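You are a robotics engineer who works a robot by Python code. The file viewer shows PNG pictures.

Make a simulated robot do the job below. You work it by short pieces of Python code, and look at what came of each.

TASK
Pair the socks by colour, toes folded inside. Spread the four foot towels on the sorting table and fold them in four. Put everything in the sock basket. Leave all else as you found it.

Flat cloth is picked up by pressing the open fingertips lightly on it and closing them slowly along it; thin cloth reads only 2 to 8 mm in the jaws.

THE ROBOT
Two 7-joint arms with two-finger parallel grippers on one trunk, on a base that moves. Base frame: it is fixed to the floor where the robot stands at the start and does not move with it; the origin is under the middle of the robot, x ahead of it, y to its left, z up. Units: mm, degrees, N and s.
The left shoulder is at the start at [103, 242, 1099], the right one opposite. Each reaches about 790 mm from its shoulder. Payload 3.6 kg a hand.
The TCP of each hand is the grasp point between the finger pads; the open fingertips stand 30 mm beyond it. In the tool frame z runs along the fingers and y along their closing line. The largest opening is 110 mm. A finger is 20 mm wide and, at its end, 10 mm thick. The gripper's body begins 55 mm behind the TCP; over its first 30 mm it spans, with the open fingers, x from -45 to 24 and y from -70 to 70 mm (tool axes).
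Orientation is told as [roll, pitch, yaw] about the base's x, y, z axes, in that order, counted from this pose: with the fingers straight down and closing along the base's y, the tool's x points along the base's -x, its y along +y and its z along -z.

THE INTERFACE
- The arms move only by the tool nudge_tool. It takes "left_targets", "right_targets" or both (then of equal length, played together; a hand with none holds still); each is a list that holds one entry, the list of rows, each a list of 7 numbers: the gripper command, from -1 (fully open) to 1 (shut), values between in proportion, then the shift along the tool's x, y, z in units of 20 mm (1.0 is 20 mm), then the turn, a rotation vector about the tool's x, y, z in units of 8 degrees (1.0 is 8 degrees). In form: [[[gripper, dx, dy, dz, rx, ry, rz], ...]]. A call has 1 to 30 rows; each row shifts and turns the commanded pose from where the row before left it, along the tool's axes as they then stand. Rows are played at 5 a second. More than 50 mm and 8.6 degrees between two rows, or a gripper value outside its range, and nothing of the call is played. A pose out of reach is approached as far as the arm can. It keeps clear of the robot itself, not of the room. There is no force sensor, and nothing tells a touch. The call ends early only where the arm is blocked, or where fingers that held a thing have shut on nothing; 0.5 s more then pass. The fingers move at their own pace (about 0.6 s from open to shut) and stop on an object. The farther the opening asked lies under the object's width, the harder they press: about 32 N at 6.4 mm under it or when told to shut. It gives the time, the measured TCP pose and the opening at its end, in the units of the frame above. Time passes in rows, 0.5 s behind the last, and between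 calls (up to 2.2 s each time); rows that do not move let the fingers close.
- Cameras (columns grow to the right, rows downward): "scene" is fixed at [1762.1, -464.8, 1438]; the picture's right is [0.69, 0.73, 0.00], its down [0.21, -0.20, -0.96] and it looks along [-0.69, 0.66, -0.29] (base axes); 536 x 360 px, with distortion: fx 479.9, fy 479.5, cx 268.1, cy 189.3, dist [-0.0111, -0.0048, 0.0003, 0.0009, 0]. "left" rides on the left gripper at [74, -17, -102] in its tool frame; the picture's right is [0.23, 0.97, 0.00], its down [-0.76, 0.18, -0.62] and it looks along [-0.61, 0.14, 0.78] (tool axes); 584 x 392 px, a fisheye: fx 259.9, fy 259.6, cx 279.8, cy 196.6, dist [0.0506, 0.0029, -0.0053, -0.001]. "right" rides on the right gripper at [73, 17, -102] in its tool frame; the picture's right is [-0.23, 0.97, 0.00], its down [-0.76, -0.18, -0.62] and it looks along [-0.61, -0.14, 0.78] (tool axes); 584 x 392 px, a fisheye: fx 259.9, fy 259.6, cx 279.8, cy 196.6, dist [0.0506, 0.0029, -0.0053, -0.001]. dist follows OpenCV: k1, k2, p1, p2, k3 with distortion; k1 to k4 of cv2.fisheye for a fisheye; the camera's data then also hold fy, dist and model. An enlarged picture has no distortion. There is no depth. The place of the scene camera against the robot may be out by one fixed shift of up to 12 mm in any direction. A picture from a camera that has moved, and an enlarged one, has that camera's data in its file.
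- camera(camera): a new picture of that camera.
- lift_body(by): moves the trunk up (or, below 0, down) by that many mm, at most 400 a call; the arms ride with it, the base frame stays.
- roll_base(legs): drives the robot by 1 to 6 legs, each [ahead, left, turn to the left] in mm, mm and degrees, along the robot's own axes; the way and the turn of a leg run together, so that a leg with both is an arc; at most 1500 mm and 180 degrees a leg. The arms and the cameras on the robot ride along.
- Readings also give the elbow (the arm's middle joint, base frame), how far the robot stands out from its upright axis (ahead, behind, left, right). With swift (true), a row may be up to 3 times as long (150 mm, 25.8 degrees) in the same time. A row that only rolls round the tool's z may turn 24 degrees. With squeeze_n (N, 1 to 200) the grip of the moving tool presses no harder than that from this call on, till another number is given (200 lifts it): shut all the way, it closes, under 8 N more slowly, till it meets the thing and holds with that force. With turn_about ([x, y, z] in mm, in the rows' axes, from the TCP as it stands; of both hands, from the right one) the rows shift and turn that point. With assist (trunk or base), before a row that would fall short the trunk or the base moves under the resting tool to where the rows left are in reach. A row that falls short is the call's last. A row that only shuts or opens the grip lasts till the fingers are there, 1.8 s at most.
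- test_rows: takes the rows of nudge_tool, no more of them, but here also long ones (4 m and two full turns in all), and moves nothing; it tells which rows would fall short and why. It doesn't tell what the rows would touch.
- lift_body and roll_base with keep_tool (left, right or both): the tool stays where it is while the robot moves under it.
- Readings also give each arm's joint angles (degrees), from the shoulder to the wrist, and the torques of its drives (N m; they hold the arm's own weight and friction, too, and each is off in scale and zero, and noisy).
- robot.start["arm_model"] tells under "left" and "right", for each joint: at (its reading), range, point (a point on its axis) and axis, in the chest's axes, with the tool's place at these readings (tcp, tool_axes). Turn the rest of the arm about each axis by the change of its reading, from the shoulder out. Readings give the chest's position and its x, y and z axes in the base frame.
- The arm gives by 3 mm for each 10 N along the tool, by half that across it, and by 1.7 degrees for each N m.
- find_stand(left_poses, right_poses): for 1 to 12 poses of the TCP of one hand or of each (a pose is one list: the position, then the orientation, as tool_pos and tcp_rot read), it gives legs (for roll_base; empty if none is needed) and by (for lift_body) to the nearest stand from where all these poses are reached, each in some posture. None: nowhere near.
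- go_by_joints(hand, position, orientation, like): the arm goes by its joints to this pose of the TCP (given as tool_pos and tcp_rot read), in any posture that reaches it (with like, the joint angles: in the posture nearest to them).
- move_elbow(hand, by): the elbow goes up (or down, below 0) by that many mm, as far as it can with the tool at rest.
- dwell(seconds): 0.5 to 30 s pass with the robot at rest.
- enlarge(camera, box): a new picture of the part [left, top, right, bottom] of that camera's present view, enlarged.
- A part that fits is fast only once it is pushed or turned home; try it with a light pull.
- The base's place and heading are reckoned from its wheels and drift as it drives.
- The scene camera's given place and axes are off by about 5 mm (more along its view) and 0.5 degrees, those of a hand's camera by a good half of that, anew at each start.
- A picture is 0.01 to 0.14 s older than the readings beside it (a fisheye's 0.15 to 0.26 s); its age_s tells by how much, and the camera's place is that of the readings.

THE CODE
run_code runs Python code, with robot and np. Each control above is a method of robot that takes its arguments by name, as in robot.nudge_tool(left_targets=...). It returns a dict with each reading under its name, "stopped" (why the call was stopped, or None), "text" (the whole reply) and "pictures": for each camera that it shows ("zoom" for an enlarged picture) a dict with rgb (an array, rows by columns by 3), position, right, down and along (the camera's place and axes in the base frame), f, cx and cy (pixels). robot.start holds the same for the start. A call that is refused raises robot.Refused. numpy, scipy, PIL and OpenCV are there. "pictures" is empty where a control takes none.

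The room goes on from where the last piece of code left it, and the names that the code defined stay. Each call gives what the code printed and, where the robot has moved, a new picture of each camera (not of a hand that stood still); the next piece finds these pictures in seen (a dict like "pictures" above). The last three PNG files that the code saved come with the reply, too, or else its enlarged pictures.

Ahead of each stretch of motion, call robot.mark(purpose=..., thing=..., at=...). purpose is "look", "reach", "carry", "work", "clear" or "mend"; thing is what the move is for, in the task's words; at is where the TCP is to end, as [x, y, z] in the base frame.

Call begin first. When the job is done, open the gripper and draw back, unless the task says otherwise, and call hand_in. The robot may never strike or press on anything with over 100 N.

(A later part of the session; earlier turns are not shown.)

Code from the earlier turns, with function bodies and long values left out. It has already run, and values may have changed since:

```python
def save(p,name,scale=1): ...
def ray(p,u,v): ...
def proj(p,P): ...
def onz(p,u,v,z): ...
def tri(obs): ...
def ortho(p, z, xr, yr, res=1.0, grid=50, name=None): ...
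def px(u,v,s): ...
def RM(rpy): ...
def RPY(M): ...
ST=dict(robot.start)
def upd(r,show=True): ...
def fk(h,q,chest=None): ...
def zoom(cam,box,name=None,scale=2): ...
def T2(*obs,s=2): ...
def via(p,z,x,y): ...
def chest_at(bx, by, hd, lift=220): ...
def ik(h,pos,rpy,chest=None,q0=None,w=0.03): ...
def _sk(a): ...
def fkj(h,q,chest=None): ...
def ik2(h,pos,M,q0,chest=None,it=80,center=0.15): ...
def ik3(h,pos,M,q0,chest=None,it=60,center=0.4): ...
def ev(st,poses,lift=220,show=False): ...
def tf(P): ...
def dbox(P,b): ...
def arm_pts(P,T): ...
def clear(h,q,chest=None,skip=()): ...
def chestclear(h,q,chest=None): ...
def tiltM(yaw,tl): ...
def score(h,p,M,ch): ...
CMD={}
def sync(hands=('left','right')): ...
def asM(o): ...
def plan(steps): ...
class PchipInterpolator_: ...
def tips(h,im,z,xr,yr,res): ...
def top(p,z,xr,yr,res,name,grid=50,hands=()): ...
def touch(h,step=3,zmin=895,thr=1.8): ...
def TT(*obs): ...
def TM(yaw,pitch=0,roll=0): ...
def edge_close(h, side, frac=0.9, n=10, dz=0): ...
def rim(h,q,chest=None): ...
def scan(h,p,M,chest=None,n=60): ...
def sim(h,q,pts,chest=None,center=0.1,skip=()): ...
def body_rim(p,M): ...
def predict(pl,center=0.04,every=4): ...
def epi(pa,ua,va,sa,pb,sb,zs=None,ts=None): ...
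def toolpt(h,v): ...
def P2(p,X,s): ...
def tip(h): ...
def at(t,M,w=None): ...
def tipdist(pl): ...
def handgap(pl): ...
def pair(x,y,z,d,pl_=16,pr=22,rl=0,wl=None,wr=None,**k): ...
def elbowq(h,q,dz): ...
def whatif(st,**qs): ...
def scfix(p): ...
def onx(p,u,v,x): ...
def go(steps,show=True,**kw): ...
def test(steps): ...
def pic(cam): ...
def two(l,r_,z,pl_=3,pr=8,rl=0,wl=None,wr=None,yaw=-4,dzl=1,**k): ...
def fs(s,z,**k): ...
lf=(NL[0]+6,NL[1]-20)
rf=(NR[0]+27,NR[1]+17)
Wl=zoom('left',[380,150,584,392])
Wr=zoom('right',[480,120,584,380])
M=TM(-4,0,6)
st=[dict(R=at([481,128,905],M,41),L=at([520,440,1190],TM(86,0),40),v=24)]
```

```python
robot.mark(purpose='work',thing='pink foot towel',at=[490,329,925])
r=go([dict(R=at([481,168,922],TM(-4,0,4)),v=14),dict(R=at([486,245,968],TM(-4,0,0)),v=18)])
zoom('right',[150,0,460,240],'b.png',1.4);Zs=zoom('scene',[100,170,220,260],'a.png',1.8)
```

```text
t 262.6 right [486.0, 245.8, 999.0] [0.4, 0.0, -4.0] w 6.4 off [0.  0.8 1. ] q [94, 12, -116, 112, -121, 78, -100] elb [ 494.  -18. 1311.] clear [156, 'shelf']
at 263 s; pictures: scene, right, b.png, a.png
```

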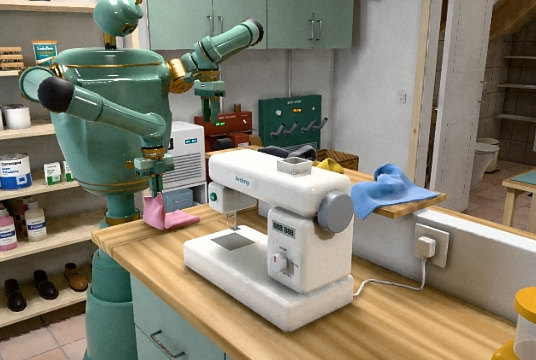

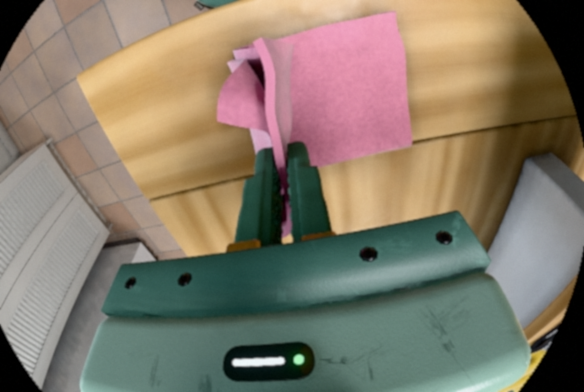

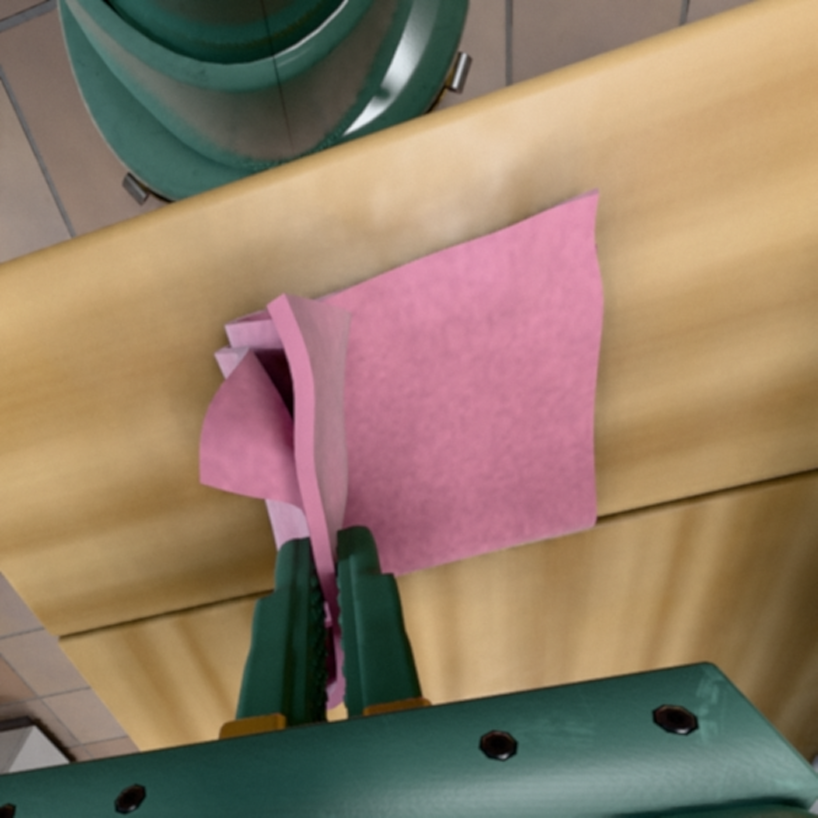

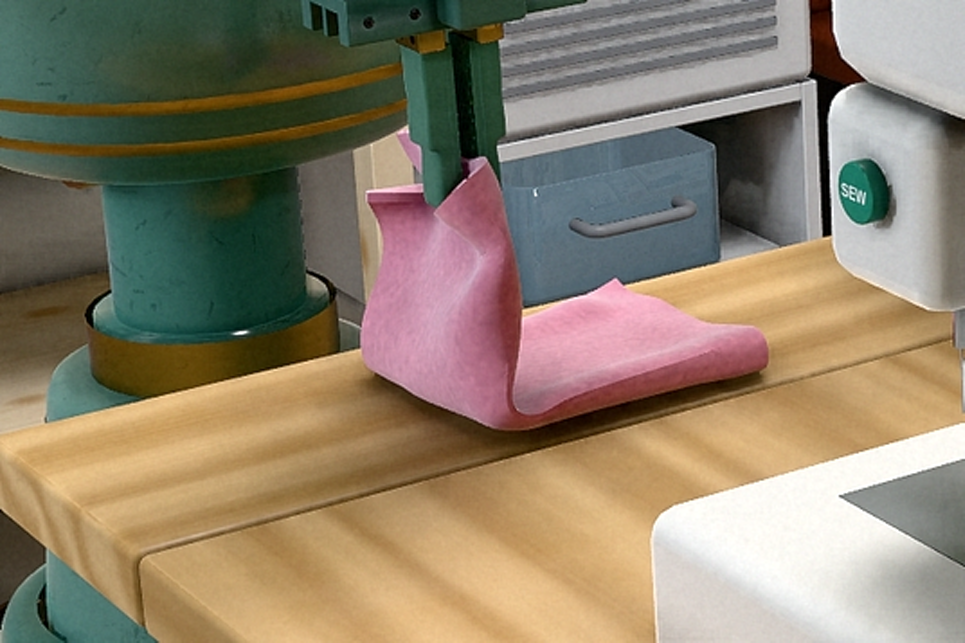

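```python
a=onz(seen['right'],393,13,888);b=onz(seen['right'],411,146,890);print(a.round(),b.round())
e=(a+b)/2;yt=e[1]-35;xt=e[0]-3;print(xt,yt)
r=go([dict(R=at([xt-2,yt-28,940],TM(-3,0,-2)),v=16),dict(R=at([xt,yt-2,908],TM(-2,0,-5)),v=14),dict(R=at([xt,yt,898],TM(-2,0,-5)),n=2)])
zoom('right',[150,0,460,240],'b.png',1.4);Zs=zoom('scene',[120,180,220,255],'a.png',1.8)
```

```text
[429. 355. 888.] [553. 360. 890.]
487.91482846441454 322.5202284924906
t 265.3 right [488.6, 325.4, 929.2] [-4.8, -0.1, -2.1] w 6.2 off [0.6 0.3 1.3] q [85, -8, -120, 88, -120, 78, -104] elb [ 489.   89. 1260.] clear [75, 'shelf']
at 265 s; pictures: scene, right, b.png, a.png
```

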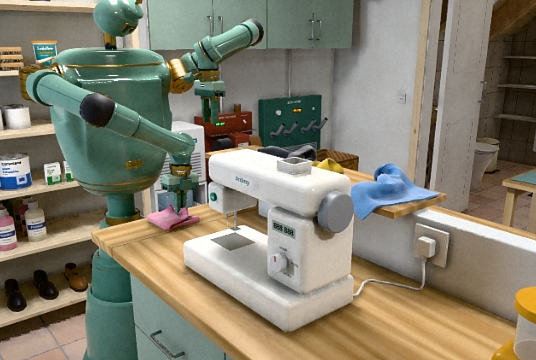

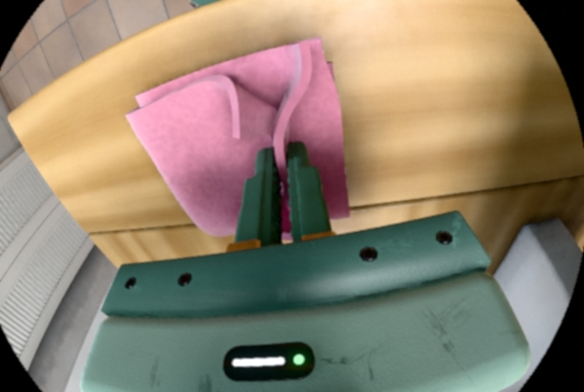

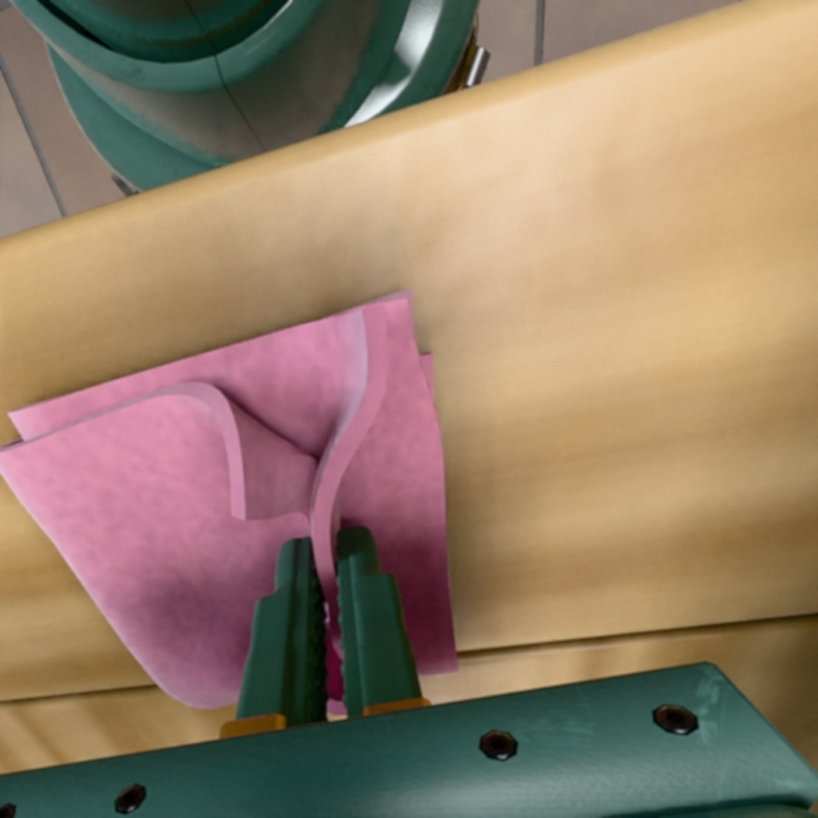

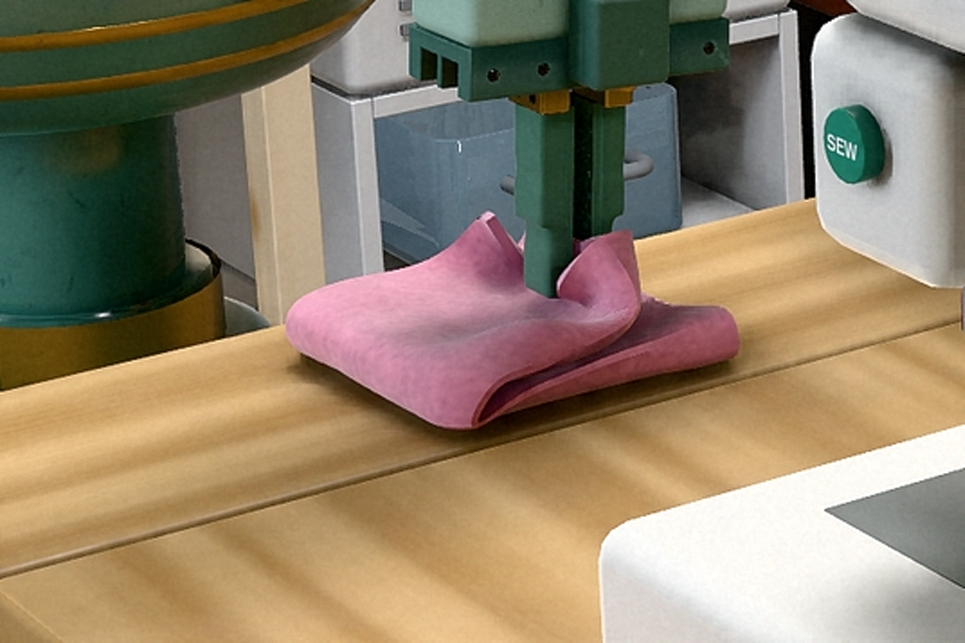

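```python
r=go([dict(R=at([xt,yt+23,901],TM(-2,0,-3),46),n=4)])
zoom('right',[130,0,440,240],'b.png',1.4);Zs=zoom('scene',[120,180,220,255],'a.png',1.8)
```

```text
t 266.5 right [488.7, 347.6, 931.6] [-3.0, 0.3, -2.1] w 46.2 off [0.7 0.5 0.6] q [84, -10, -118, 85, -119, 78, -104] elb [ 486.  101. 1256.] clear [55, 'shelf']
at 266 s; pictures: scene, right, b.png, a.png
```

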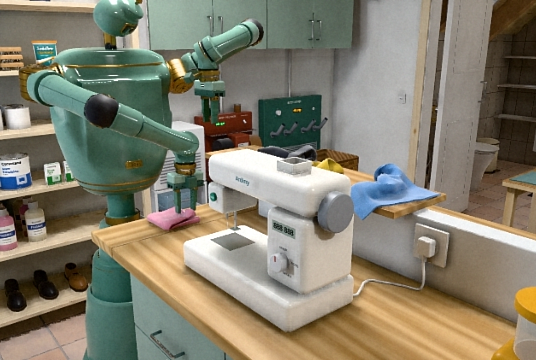

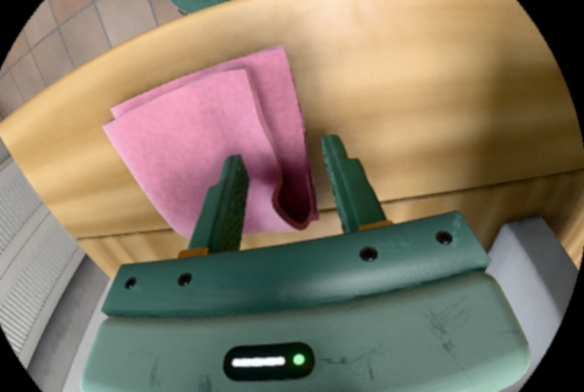

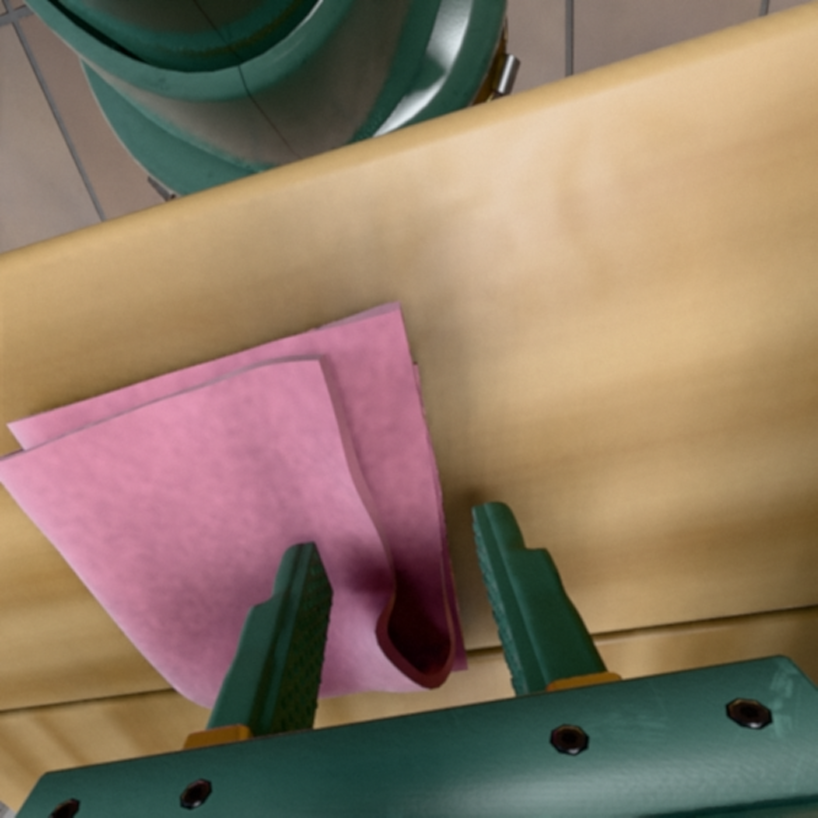

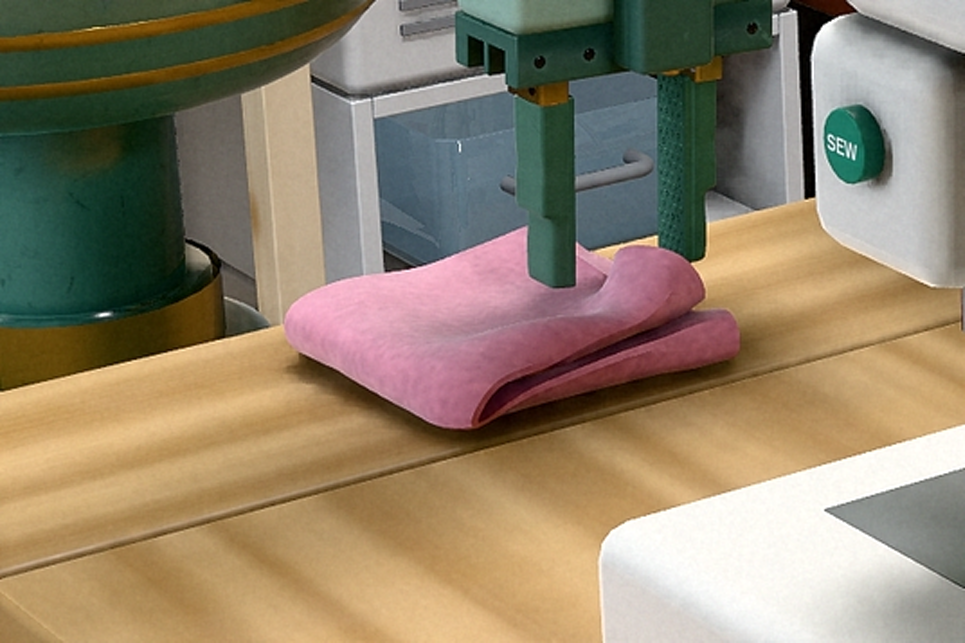

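```python
robot.mark(purpose='clear',thing='pink foot towel',at=[500,40,1110])
r=go([dict(R=at([488,340,945],TM(-2,0,0)),v=16),dict(R=at([500,40,1080],TM(-30,0,0),40))])
robot.mark(purpose='reach',thing='folded pink foot towel',at=[495,345,912])
M=TM(-2,0,-12)
st=[dict(L=at([515,360,1140],TM(50,0,0),60)),dict(L=at([497,342,950],M,58),v=26,va=8)]
ok=test(st+[dict(L=at([497,342,884],M))])
q=sim('left',ST['left_joint angles'],[([518,441,1220],TM(86)),([515,360,1170],TM(50)),([497,348,914],M),([510,340,1200],TM(5)),([520,560,1300],TM(15)),([530,830,1200],TM(5)),([535,800,1020],TM(-3)),([535,862,925],TM(-3))],center=0.02)
```

```text
t 269.7 right [500.4, 40.4, 1111.4] [0.2, 0.2, -30.0] w 40.2 off [0.4 0.4 1.4] q [114, 53, -117, 128, -112, 88, -108] elb [ 371. -208. 1378.] clear [260, 'head']
left rows 16 clear (33, 'shelf', 16) chest 66 margin 15 err 0.0 end q [  90   24 -132  112 -127   47  -92] elb [ 511.  610. 1285.]
every row is in reach
left [ 515  360 1170] clear (151, 'towels') rim 363 chest 93 mg 19 err 0.0 [ 124   28 -115  122  -94   81  -67] [ 472.  630. 1455.]
left [497 348 914] clear (34, 'shelf') rim 226 chest 71 mg 14 err 0.0 [  91   23 -133  112 -127   46  -91] [ 512.  606. 1289.]
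left [ 510  340 1200] clear (40, 'shelf') rim 252 chest 64 mg 16 err 0.0 [ 129   25 -114  119  -87   82 -113] [ 465.  611. 1481.]
left [ 520  560 1300] clear (182, 'towels') rim 358 chest 70 mg 16 err 0.0 [ 154   61 -128  119  -96  114 -149] [ 328.  774. 1460.]
left [ 530  830 1200] clear (103, 'towels') rim 215 chest 182 mg 0 err 101.5 [ 151   79 -147  101 -124  108 -172] [ 265.  828. 1333.]
left [ 535  800 1020] clear (-2, 'shelf') rim 46 chest 239 mg 0 err 95.2 [ 125   85 -147  104 -124   76 -172] [ 279.  826. 1319.]
left [535 862 925] clear (3, 'shelf') rim -18 chest 240 mg 0 err 43.5 [ 104   78 -147   87 -111   48 -172] [ 311.  817. 1309.]
at 270 s; pictures: scene, right
```

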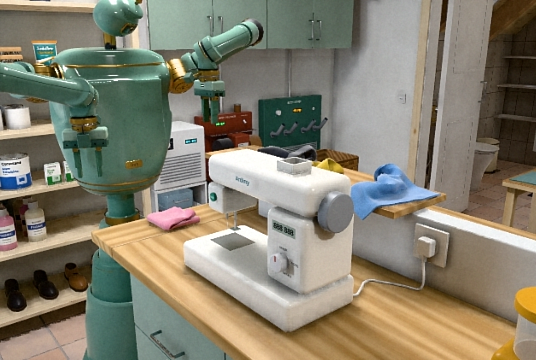

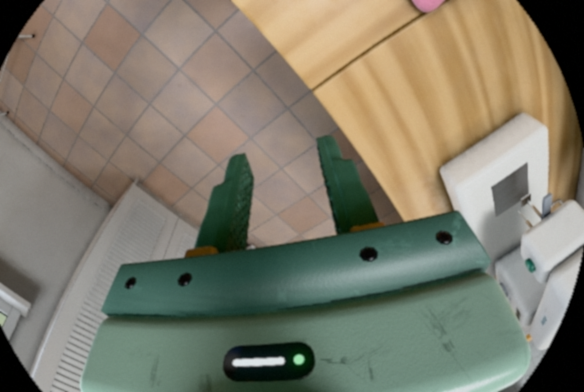

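```python
M=TM(178,0,12);print(M[:,2].round(2))
q=sim('left',ST['left_joint angles'],[([518,441,1220],TM(86)),([505,350,1130],TM(150)),([497,348,914],M),([510,340,1200],TM(178)),([520,560,1280],TM(178)),([530,830,1200],TM(177)),([535,820,1020],TM(177)),([535,862,925],TM(177))],center=0.02)
st=[dict(L=at([508,350,1120],TM(140,0,0),60),va=8),dict(L=at([497,342,945],M,58),v=26,va=8)]
if test(st+[dict(L=at([497,342,884],M))]): r=go(st)
W=zoom('left',[130,0,460,240],'b.png',1.5)
top(W,888,(400,590),(200,410),0.22,'a.png',10,('left',));
```

```text
[-0.01 -0.21 -0.98]
left [ 505  350 1130] clear (131, 'shelf') rim 349 chest 101 mg 18 err 0.0 [ 118   26 -116  123 -100   79   40] [ 489.  618. 1429.]
left [497 348 914] clear (25, 'shelf') rim 195 chest 105 mg 21 err 0.0 [  83   29 -123  112 -131   56   80] [ 498.  633. 1254.]
left [ 510  340 1200] clear (41, 'shelf') rim 220 chest 116 mg 21 err 0.0 [ 121   27 -106  119  -96   91   60] [ 479.  622. 1447.]
left [ 520  560 1280] clear (180, 'towels') rim 343 chest 122 mg 19 err 0.0 [ 143   64 -118  121 -103  117   15] [ 340.  783. 1431.]
left [ 530  830 1200] clear (174, 'towels') rim 252 chest 212 mg 17 err 0.0 [ 147   92 -129   95 -140  133  -46] [ 250.  831. 1315.]
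left [ 535  820 1020] clear (49, 'shelf') rim 79 chest 241 mg 3 err 0.0 [ 126   88 -144   94 -114   82  -18] [ 264.  829. 1312.]
left [535 862 925] clear (50, 'shelf') rim 0 chest 240 mg 3 err 0.0 [  96   77 -137   75  -90   56  -23] [ 319.  814. 1302.]
left rows 16 clear (27, 'shelf', 16) chest 99 margin 19 err 0.0 end q [  85   28 -124  112 -130   54   81] elb [ 501.  629. 1260.]
every row is in reach
t 273.0 left [497.5, 349.6, 974.5] [12.0, 0.4, 178.1] w 57.3 off [0.3 1.4 0.2] q [95, 30, -124, 120, -125, 57, 82] elb [ 503.  638. 1308.] clear [33, 'shelf']
at 273 s; pictures: scene, left, b.png, a.png
```

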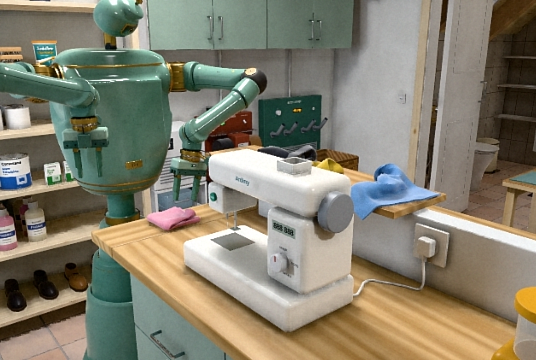

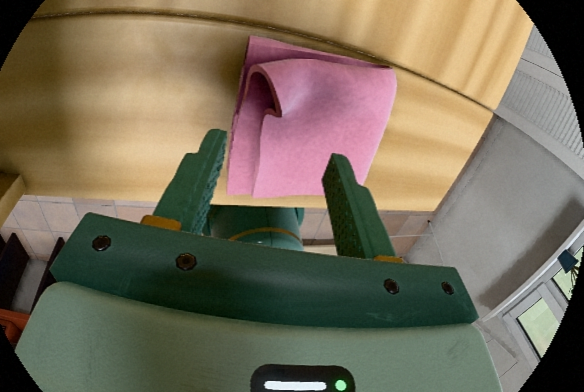

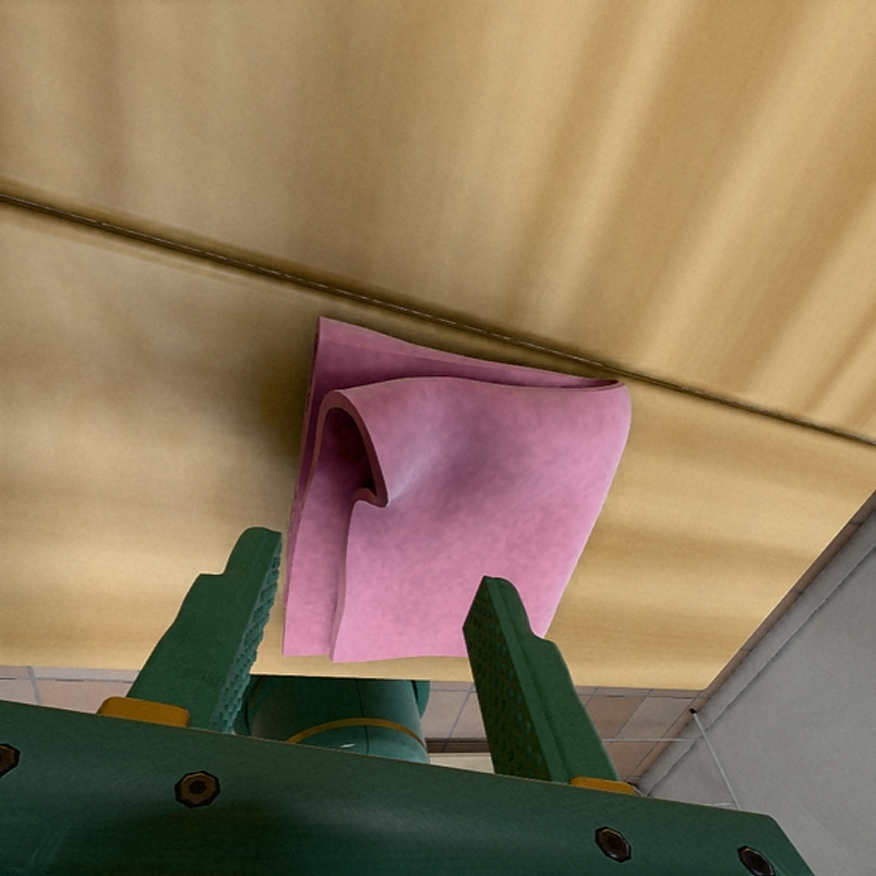

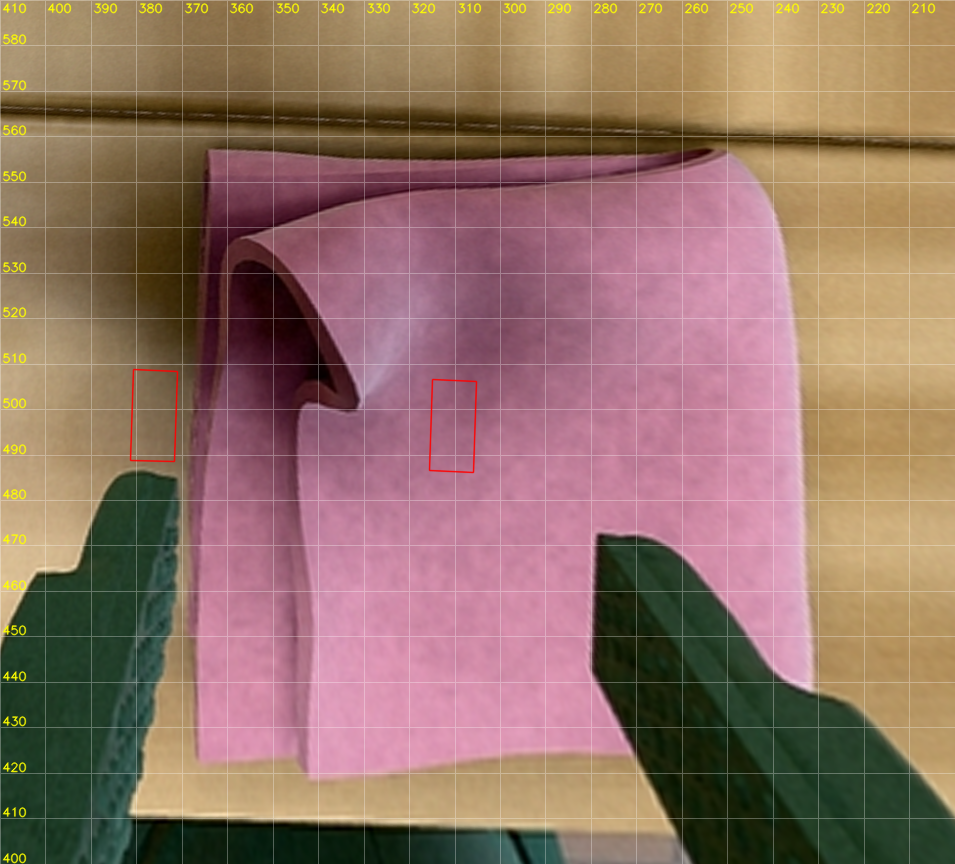

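```python
r=go([dict(L=at([489,344,905],M),v=18),dict(L=at([489,344,884],M),v=10)])
touch('left',2,905,thr=0.8) if ST['left_tool_pos'][2]-CMD['left']['p'][2]<1.5 else None
t0=tip('left');M2=TM(178,0,15)
st=[dict(L=at(t0+[0,-24,0.5],M2,0),n=10)]
if test(st): r=go(st)
W=zoom('left',[150,0,420,240],'b.png',1.5);Zs=zoom('scene',[130,180,230,250],'a.png',1.8)
```

```text
t 274.5 left [490.3, 351.5, 915.6] [12.0, 0.6, 177.8] w 57.3 off [1.1 1.3 2.3] q [86, 28, -127, 114, -132, 53, 85] elb [ 502.  628. 1267.] clear [29, 'shelf']
left rows 10 clear (27, 'shelf', 2) chest 117 margin 20 err 0.0 end q [  83   27 -123  112 -132   53   84] elb [ 502.  621. 1252.]
every row is in reach
t 277.1 left [490.7, 329.6, 917.0] [15.1, 0.5, 178.0] w 13.8 off [1.4 1.8 3.5] q [84, 26, -124, 113, -132, 52, 86] elb [ 503.  621. 1258.] clear [31, 'shelf']
at 277 s; pictures: scene, left, b.png, a.png
```

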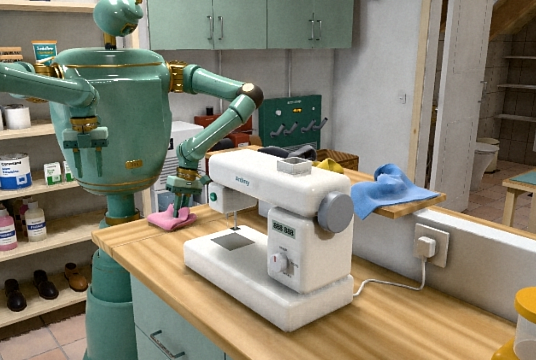

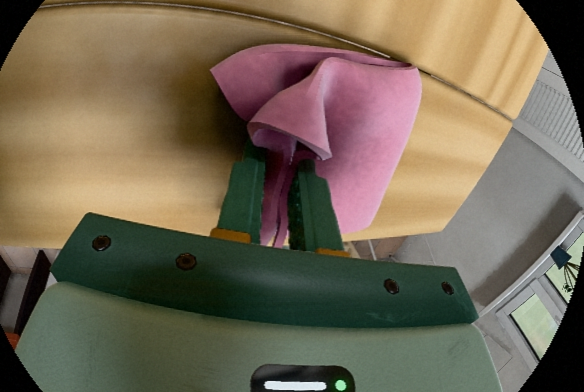

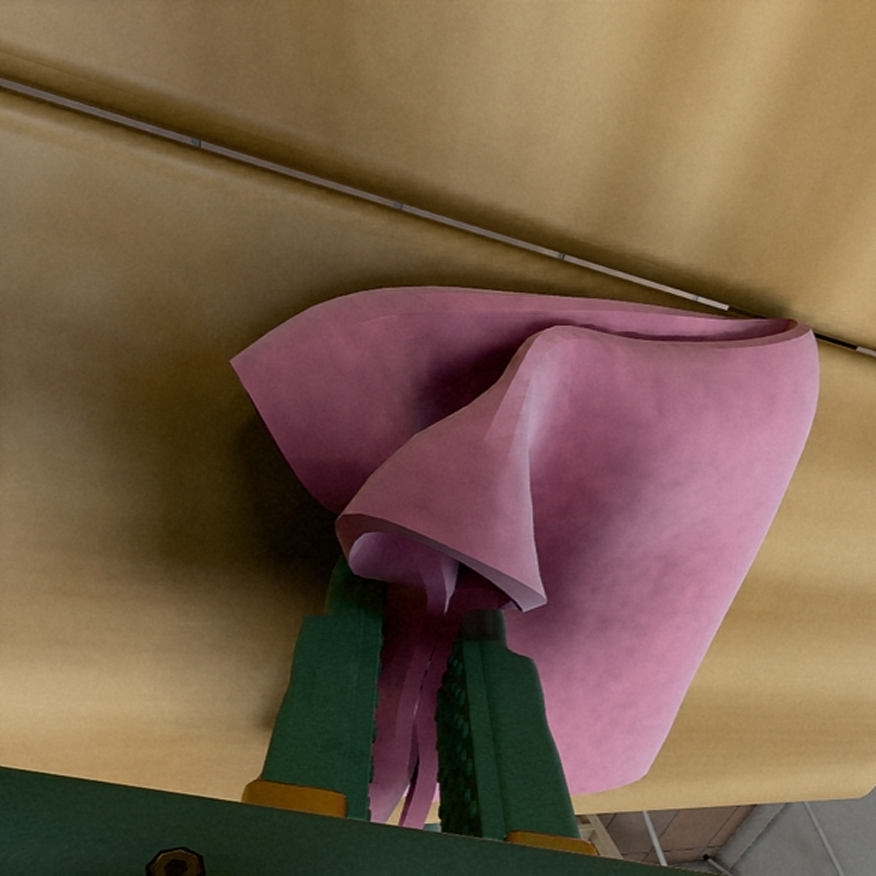

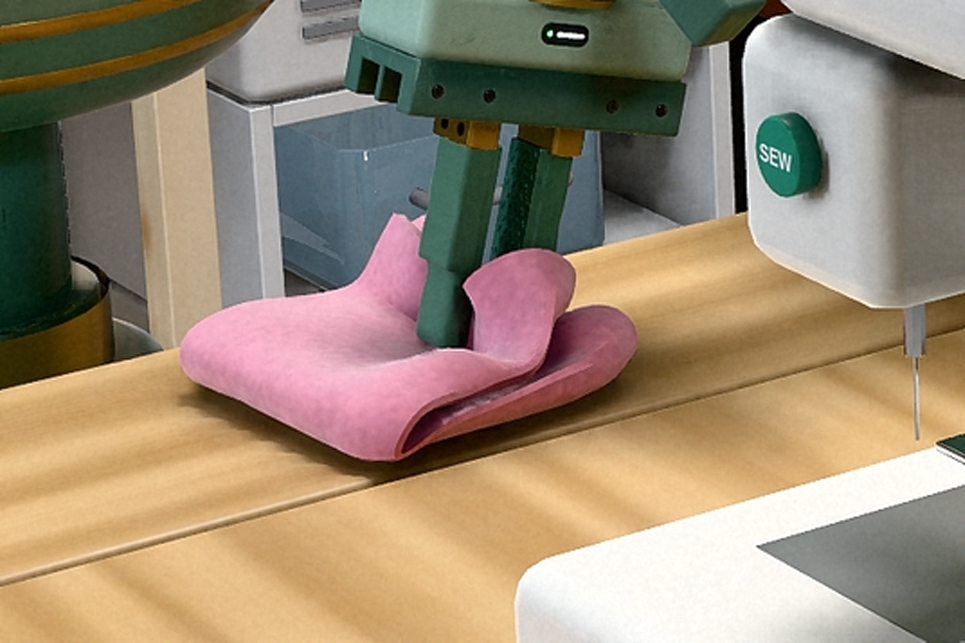

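```python
robot.mark(purpose='carry',thing='folded pink foot towel',at=[535,850,925])
st=[dict(L=at([492,305,930],TM(178,0,10)),v=16),dict(L=at([500,300,1030],TM(178,0,0)),v=24)]
if test(st): r=go(st)
W=zoom('left',[150,0,420,240],'b.png',1.5);Zs=zoom('scene',[130,140,230,230],'a.png',1.8);Zr=zoom('right',[400,0,584,200],'c.png',1.5)
```

```text
left rows 9 clear (28, 'shelf', 0) chest 111 margin 23 err 0.0 end q [ 105   16 -116  116 -110   77   77] elb [ 518.  563. 1371.]
every row is in reach
t 279.6 left [499.8, 301.5, 1060.8] [0.1, 0.4, 178.0] w 12.9 off [-0.2  1.5  0.8] q [106, 16, -116, 117, -110, 76, 78] elb [ 518.  564. 1373.] clear [117, 'shelf']
at 281 s; pictures: scene, left, b.png, a.png, c.png
```

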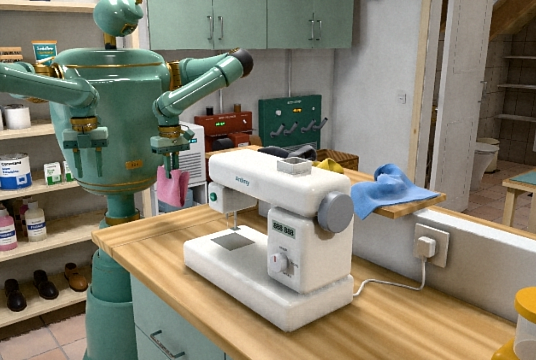

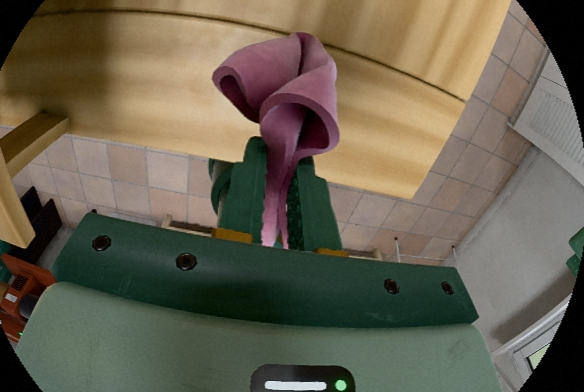

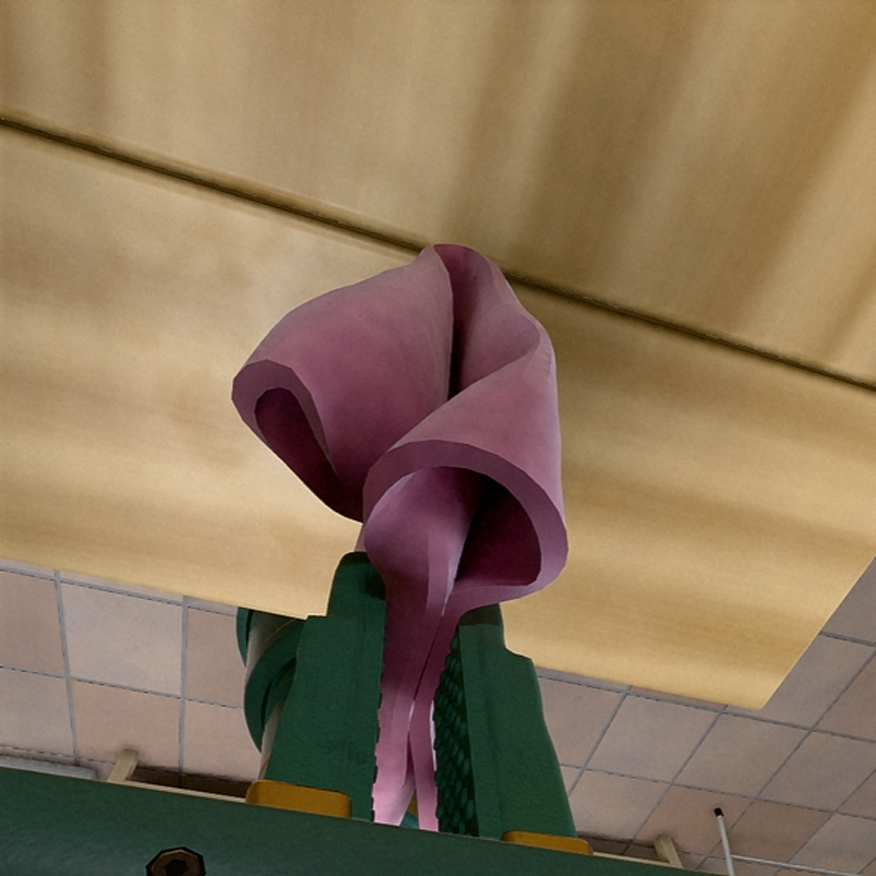

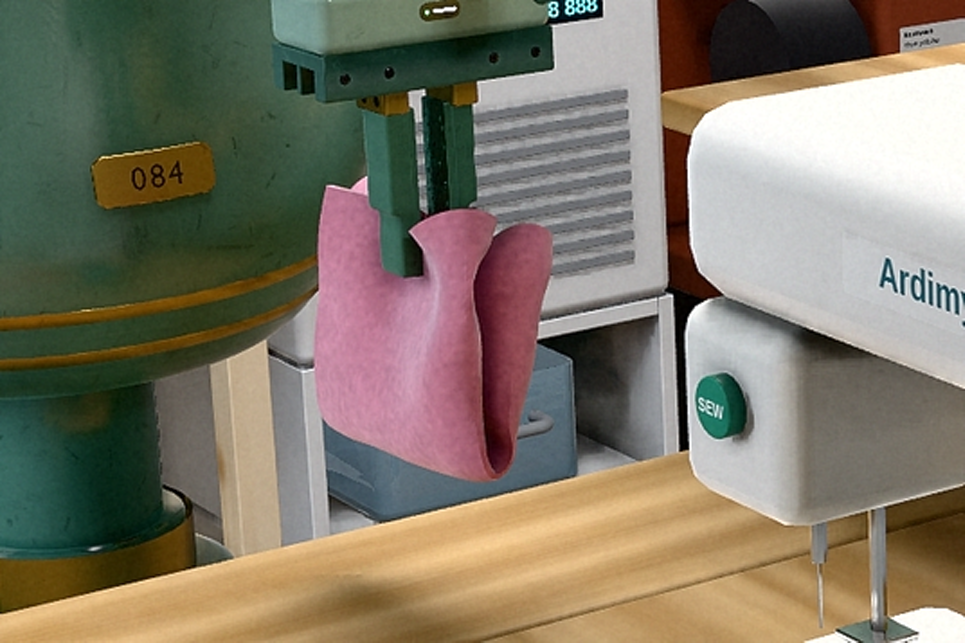

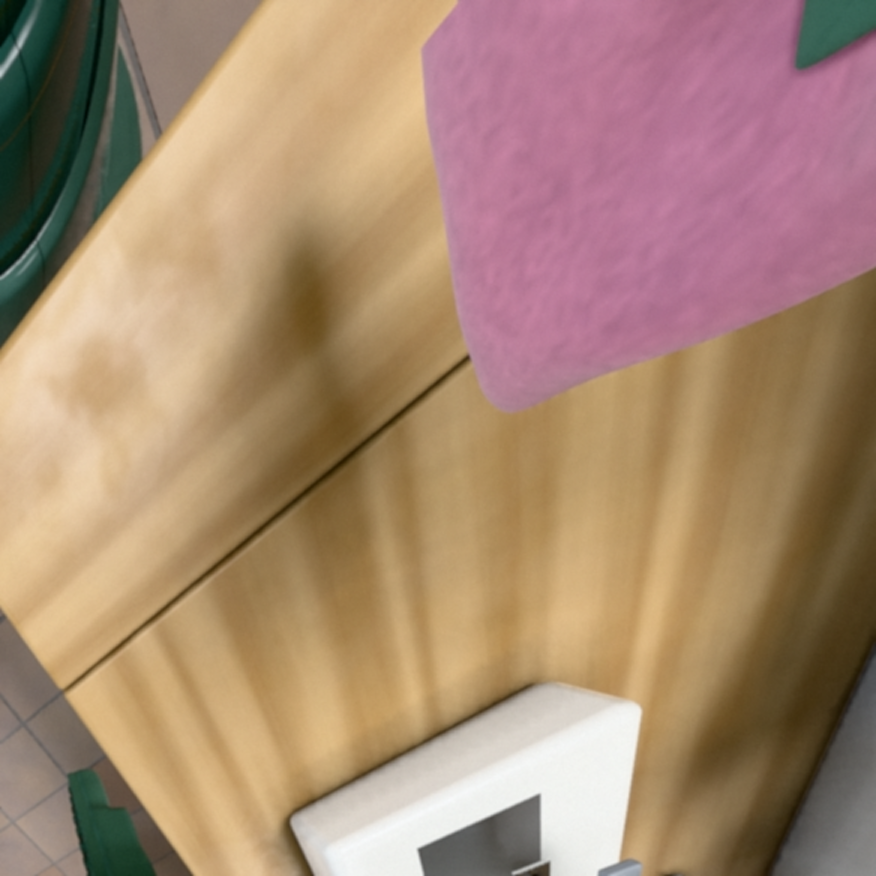

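```python
Mb=TM(177,6,15)
for t in ([526,797,966],[528,860,900]): print(body_rim(np.array(t)-30*Mb[:,2],Mb))
st=[dict(L=at([508,330,1150],TM(178,0,0)),v=30),dict(L=at([515,470,1205],TM(178,0,0)),v=30),dict(L=at([524,740,1200],TM(177,3,8)),v=32),dict(L=at([525,800,1120],Mb),v=24),dict(L=at([525,798,1030],Mb),v=22)]
st2=[dict(L=at([525,797,972],Mb),v=16),dict(L=at([526,815,950],Mb),v=12),dict(L=at([528,858,905],Mb),v=14)]
if test(st+st2): r=go(st)
W=zoom('left',[100,0,480,240],'b.png',1.6)
top(W,1005,(400,680),(660,1000),0.35,'a.png',20,('left',));
```

```text
above
('near', 32, 'far', 45, 'left', 116, 'right', 86)
left rows 42 clear (53, 'shelf', 34) chest 110 margin 0 err 0.0 end q [  98   79 -142   66  -60   58  -53] elb [ 309.  818. 1301.]
every row is in reach
t 287.8 left [521.9, 807.3, 1059.8] [14.5, 6.4, 177.2] w 12.4 off [-0.5  1.4  1. ] q [121, 98, -127, 95, -106, 90, -32] elb [ 219.  832. 1292.] clear [82, 'shelf']
at 288 s; pictures: scene, left, b.png, a.png
```

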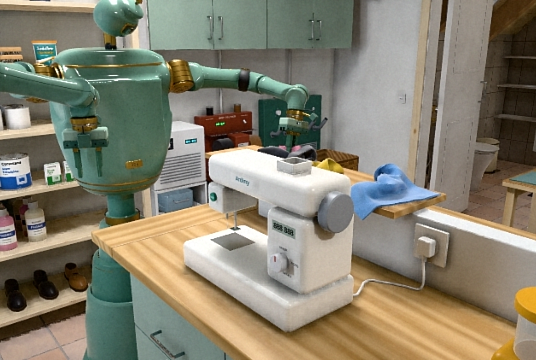

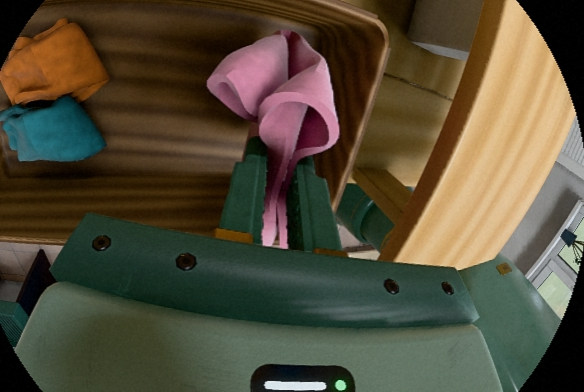

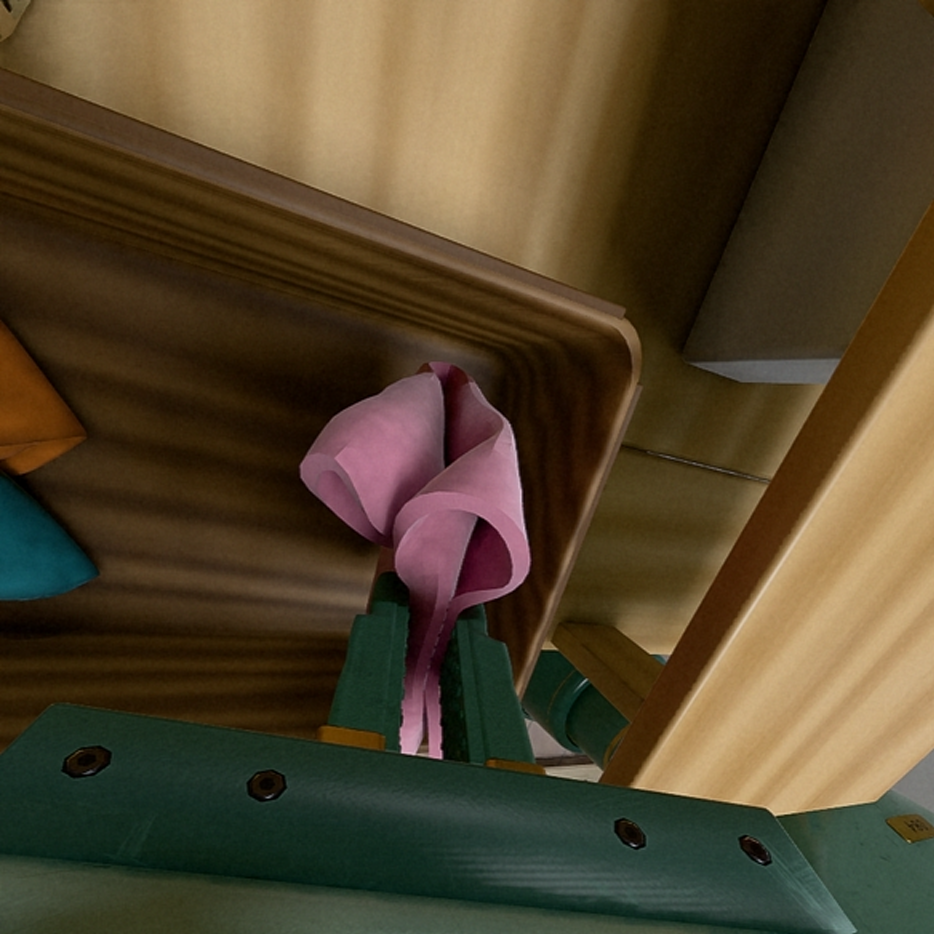

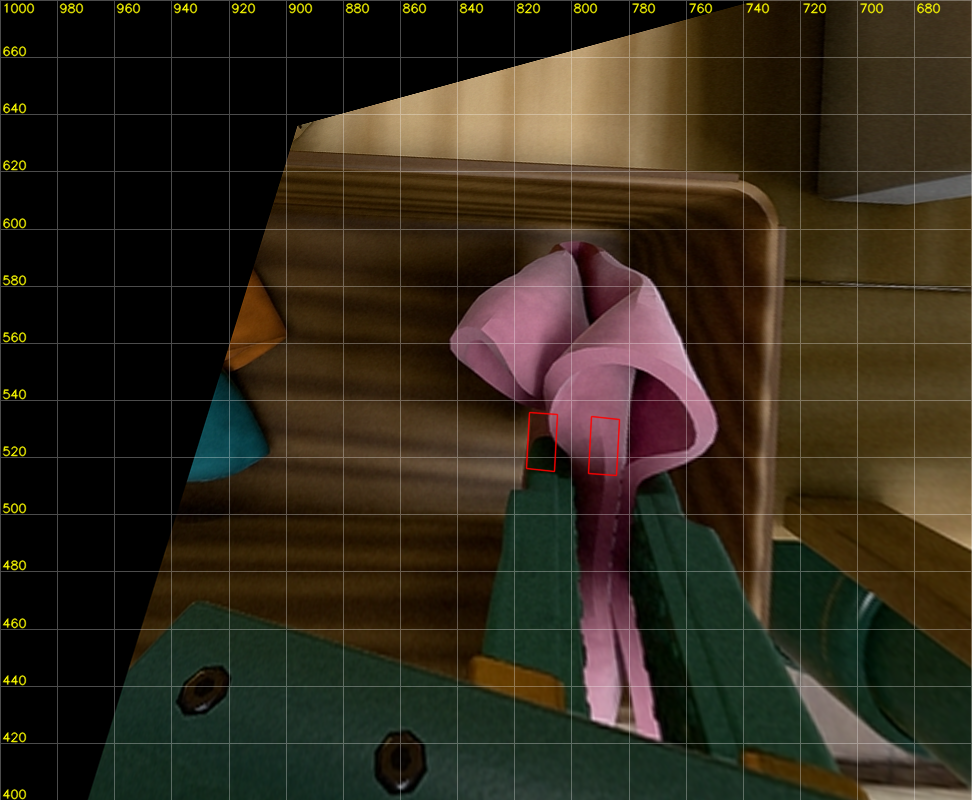

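```python
st2=[dict(L=at([522,790,974],Mb),v=16),dict(L=at([523,808,952],Mb),v=12),dict(L=at([525,850,907],Mb),v=14)]
if test(st2): r=go(st2)
W=zoom('left',[100,0,480,240],'b.png',1.6)
```

```text
left rows 12 clear (46, 'shelf', 4) chest 240 margin 7 err 0.0 end q [  97   81 -139   70  -65   59  -49] elb [ 298.  821. 1301.]
every row is in reach
t 291.1 left [523.2, 859.3, 937.3] [15.0, 6.5, 177.2] w 12.4 off [0.8 1.4 1.5] q [88, 83, -127, 70, -69, 60, -48] elb [ 290.  823. 1294.] clear [93, 'basket']
at 291 s; pictures: scene, left, b.png
```

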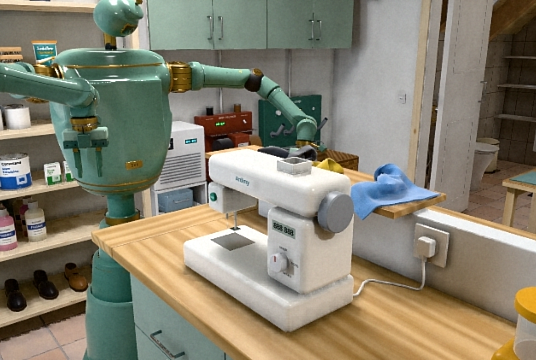

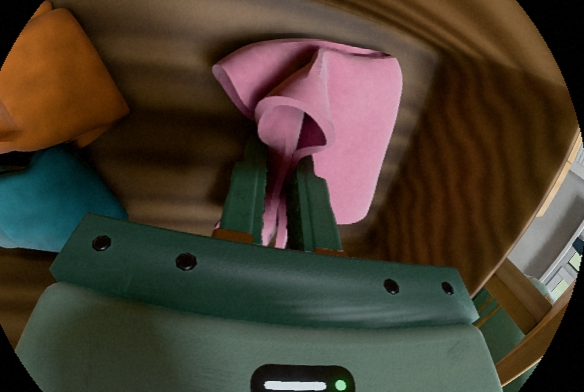

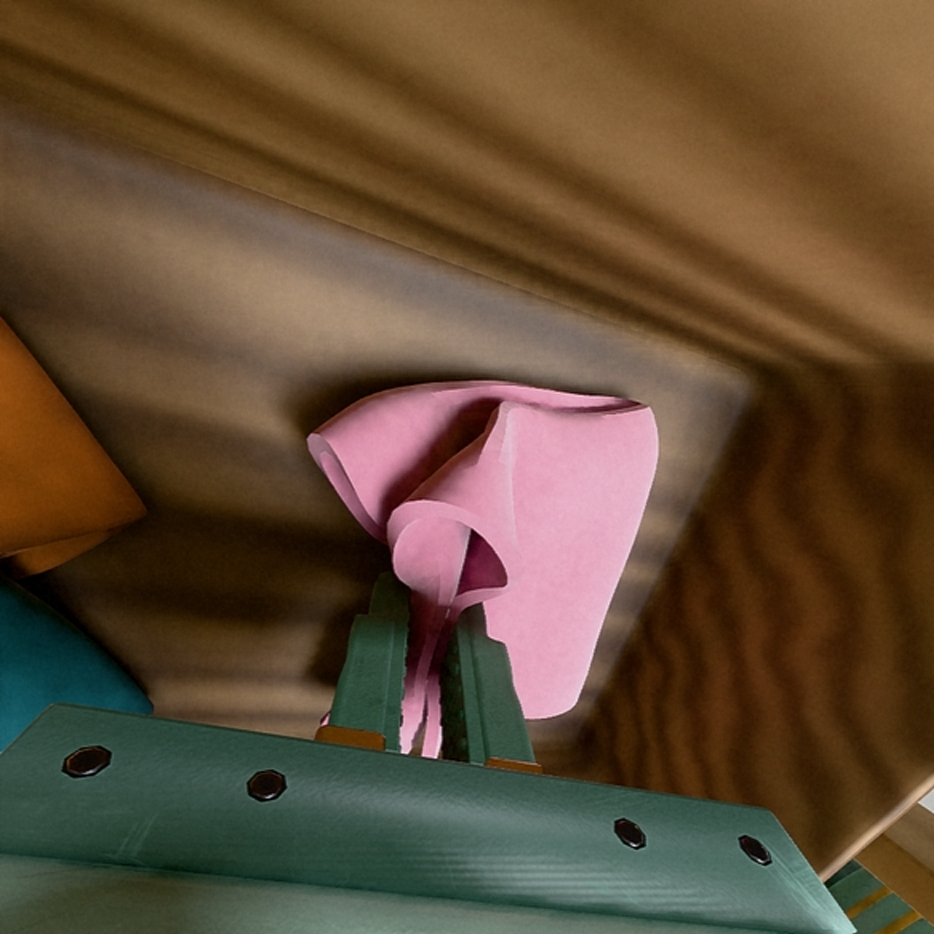

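```python
r=go([dict(L=at([526,856,903],Mb),n=2),dict(L=at([527,880,903],TM(177,6,8),62),n=5)],show=False)
W=zoom('left',[100,0,480,240],'c.png',1.4)
robot.mark(purpose='clear',thing='folded pink foot towel',at=[530,850,1200])
st=[dict(L=at([526,880,960],TM(177,6,5)),v=16),dict(L=at([530,850,1160],TM(160,0,0),44))]
if test(st): r=go(st)
W=zoom('left',[130,0,450,200],'b.png',1.6)
top(W,900,(420,640),(720,960),0.25,'a.png',20);
```

```text
left rows 11 clear (94, 'basket', 0) chest 241 margin 20 err 0.0 end q [ 110   92  -94   91 -136  128  -64] elb [ 248.  831. 1319.]
every row is in reach
t 295.7 left [529.3, 850.3, 1191.9] [-0.3, 0.2, 160.1] w 43.5 off [-0.7  0.3  1.9] q [103, 93, -87, 92, -136, 128, -63] elb [ 246.  832. 1321.] clear [184, 'towels']
at 296 s; pictures: scene, left, c.png, b.png, a.png
```

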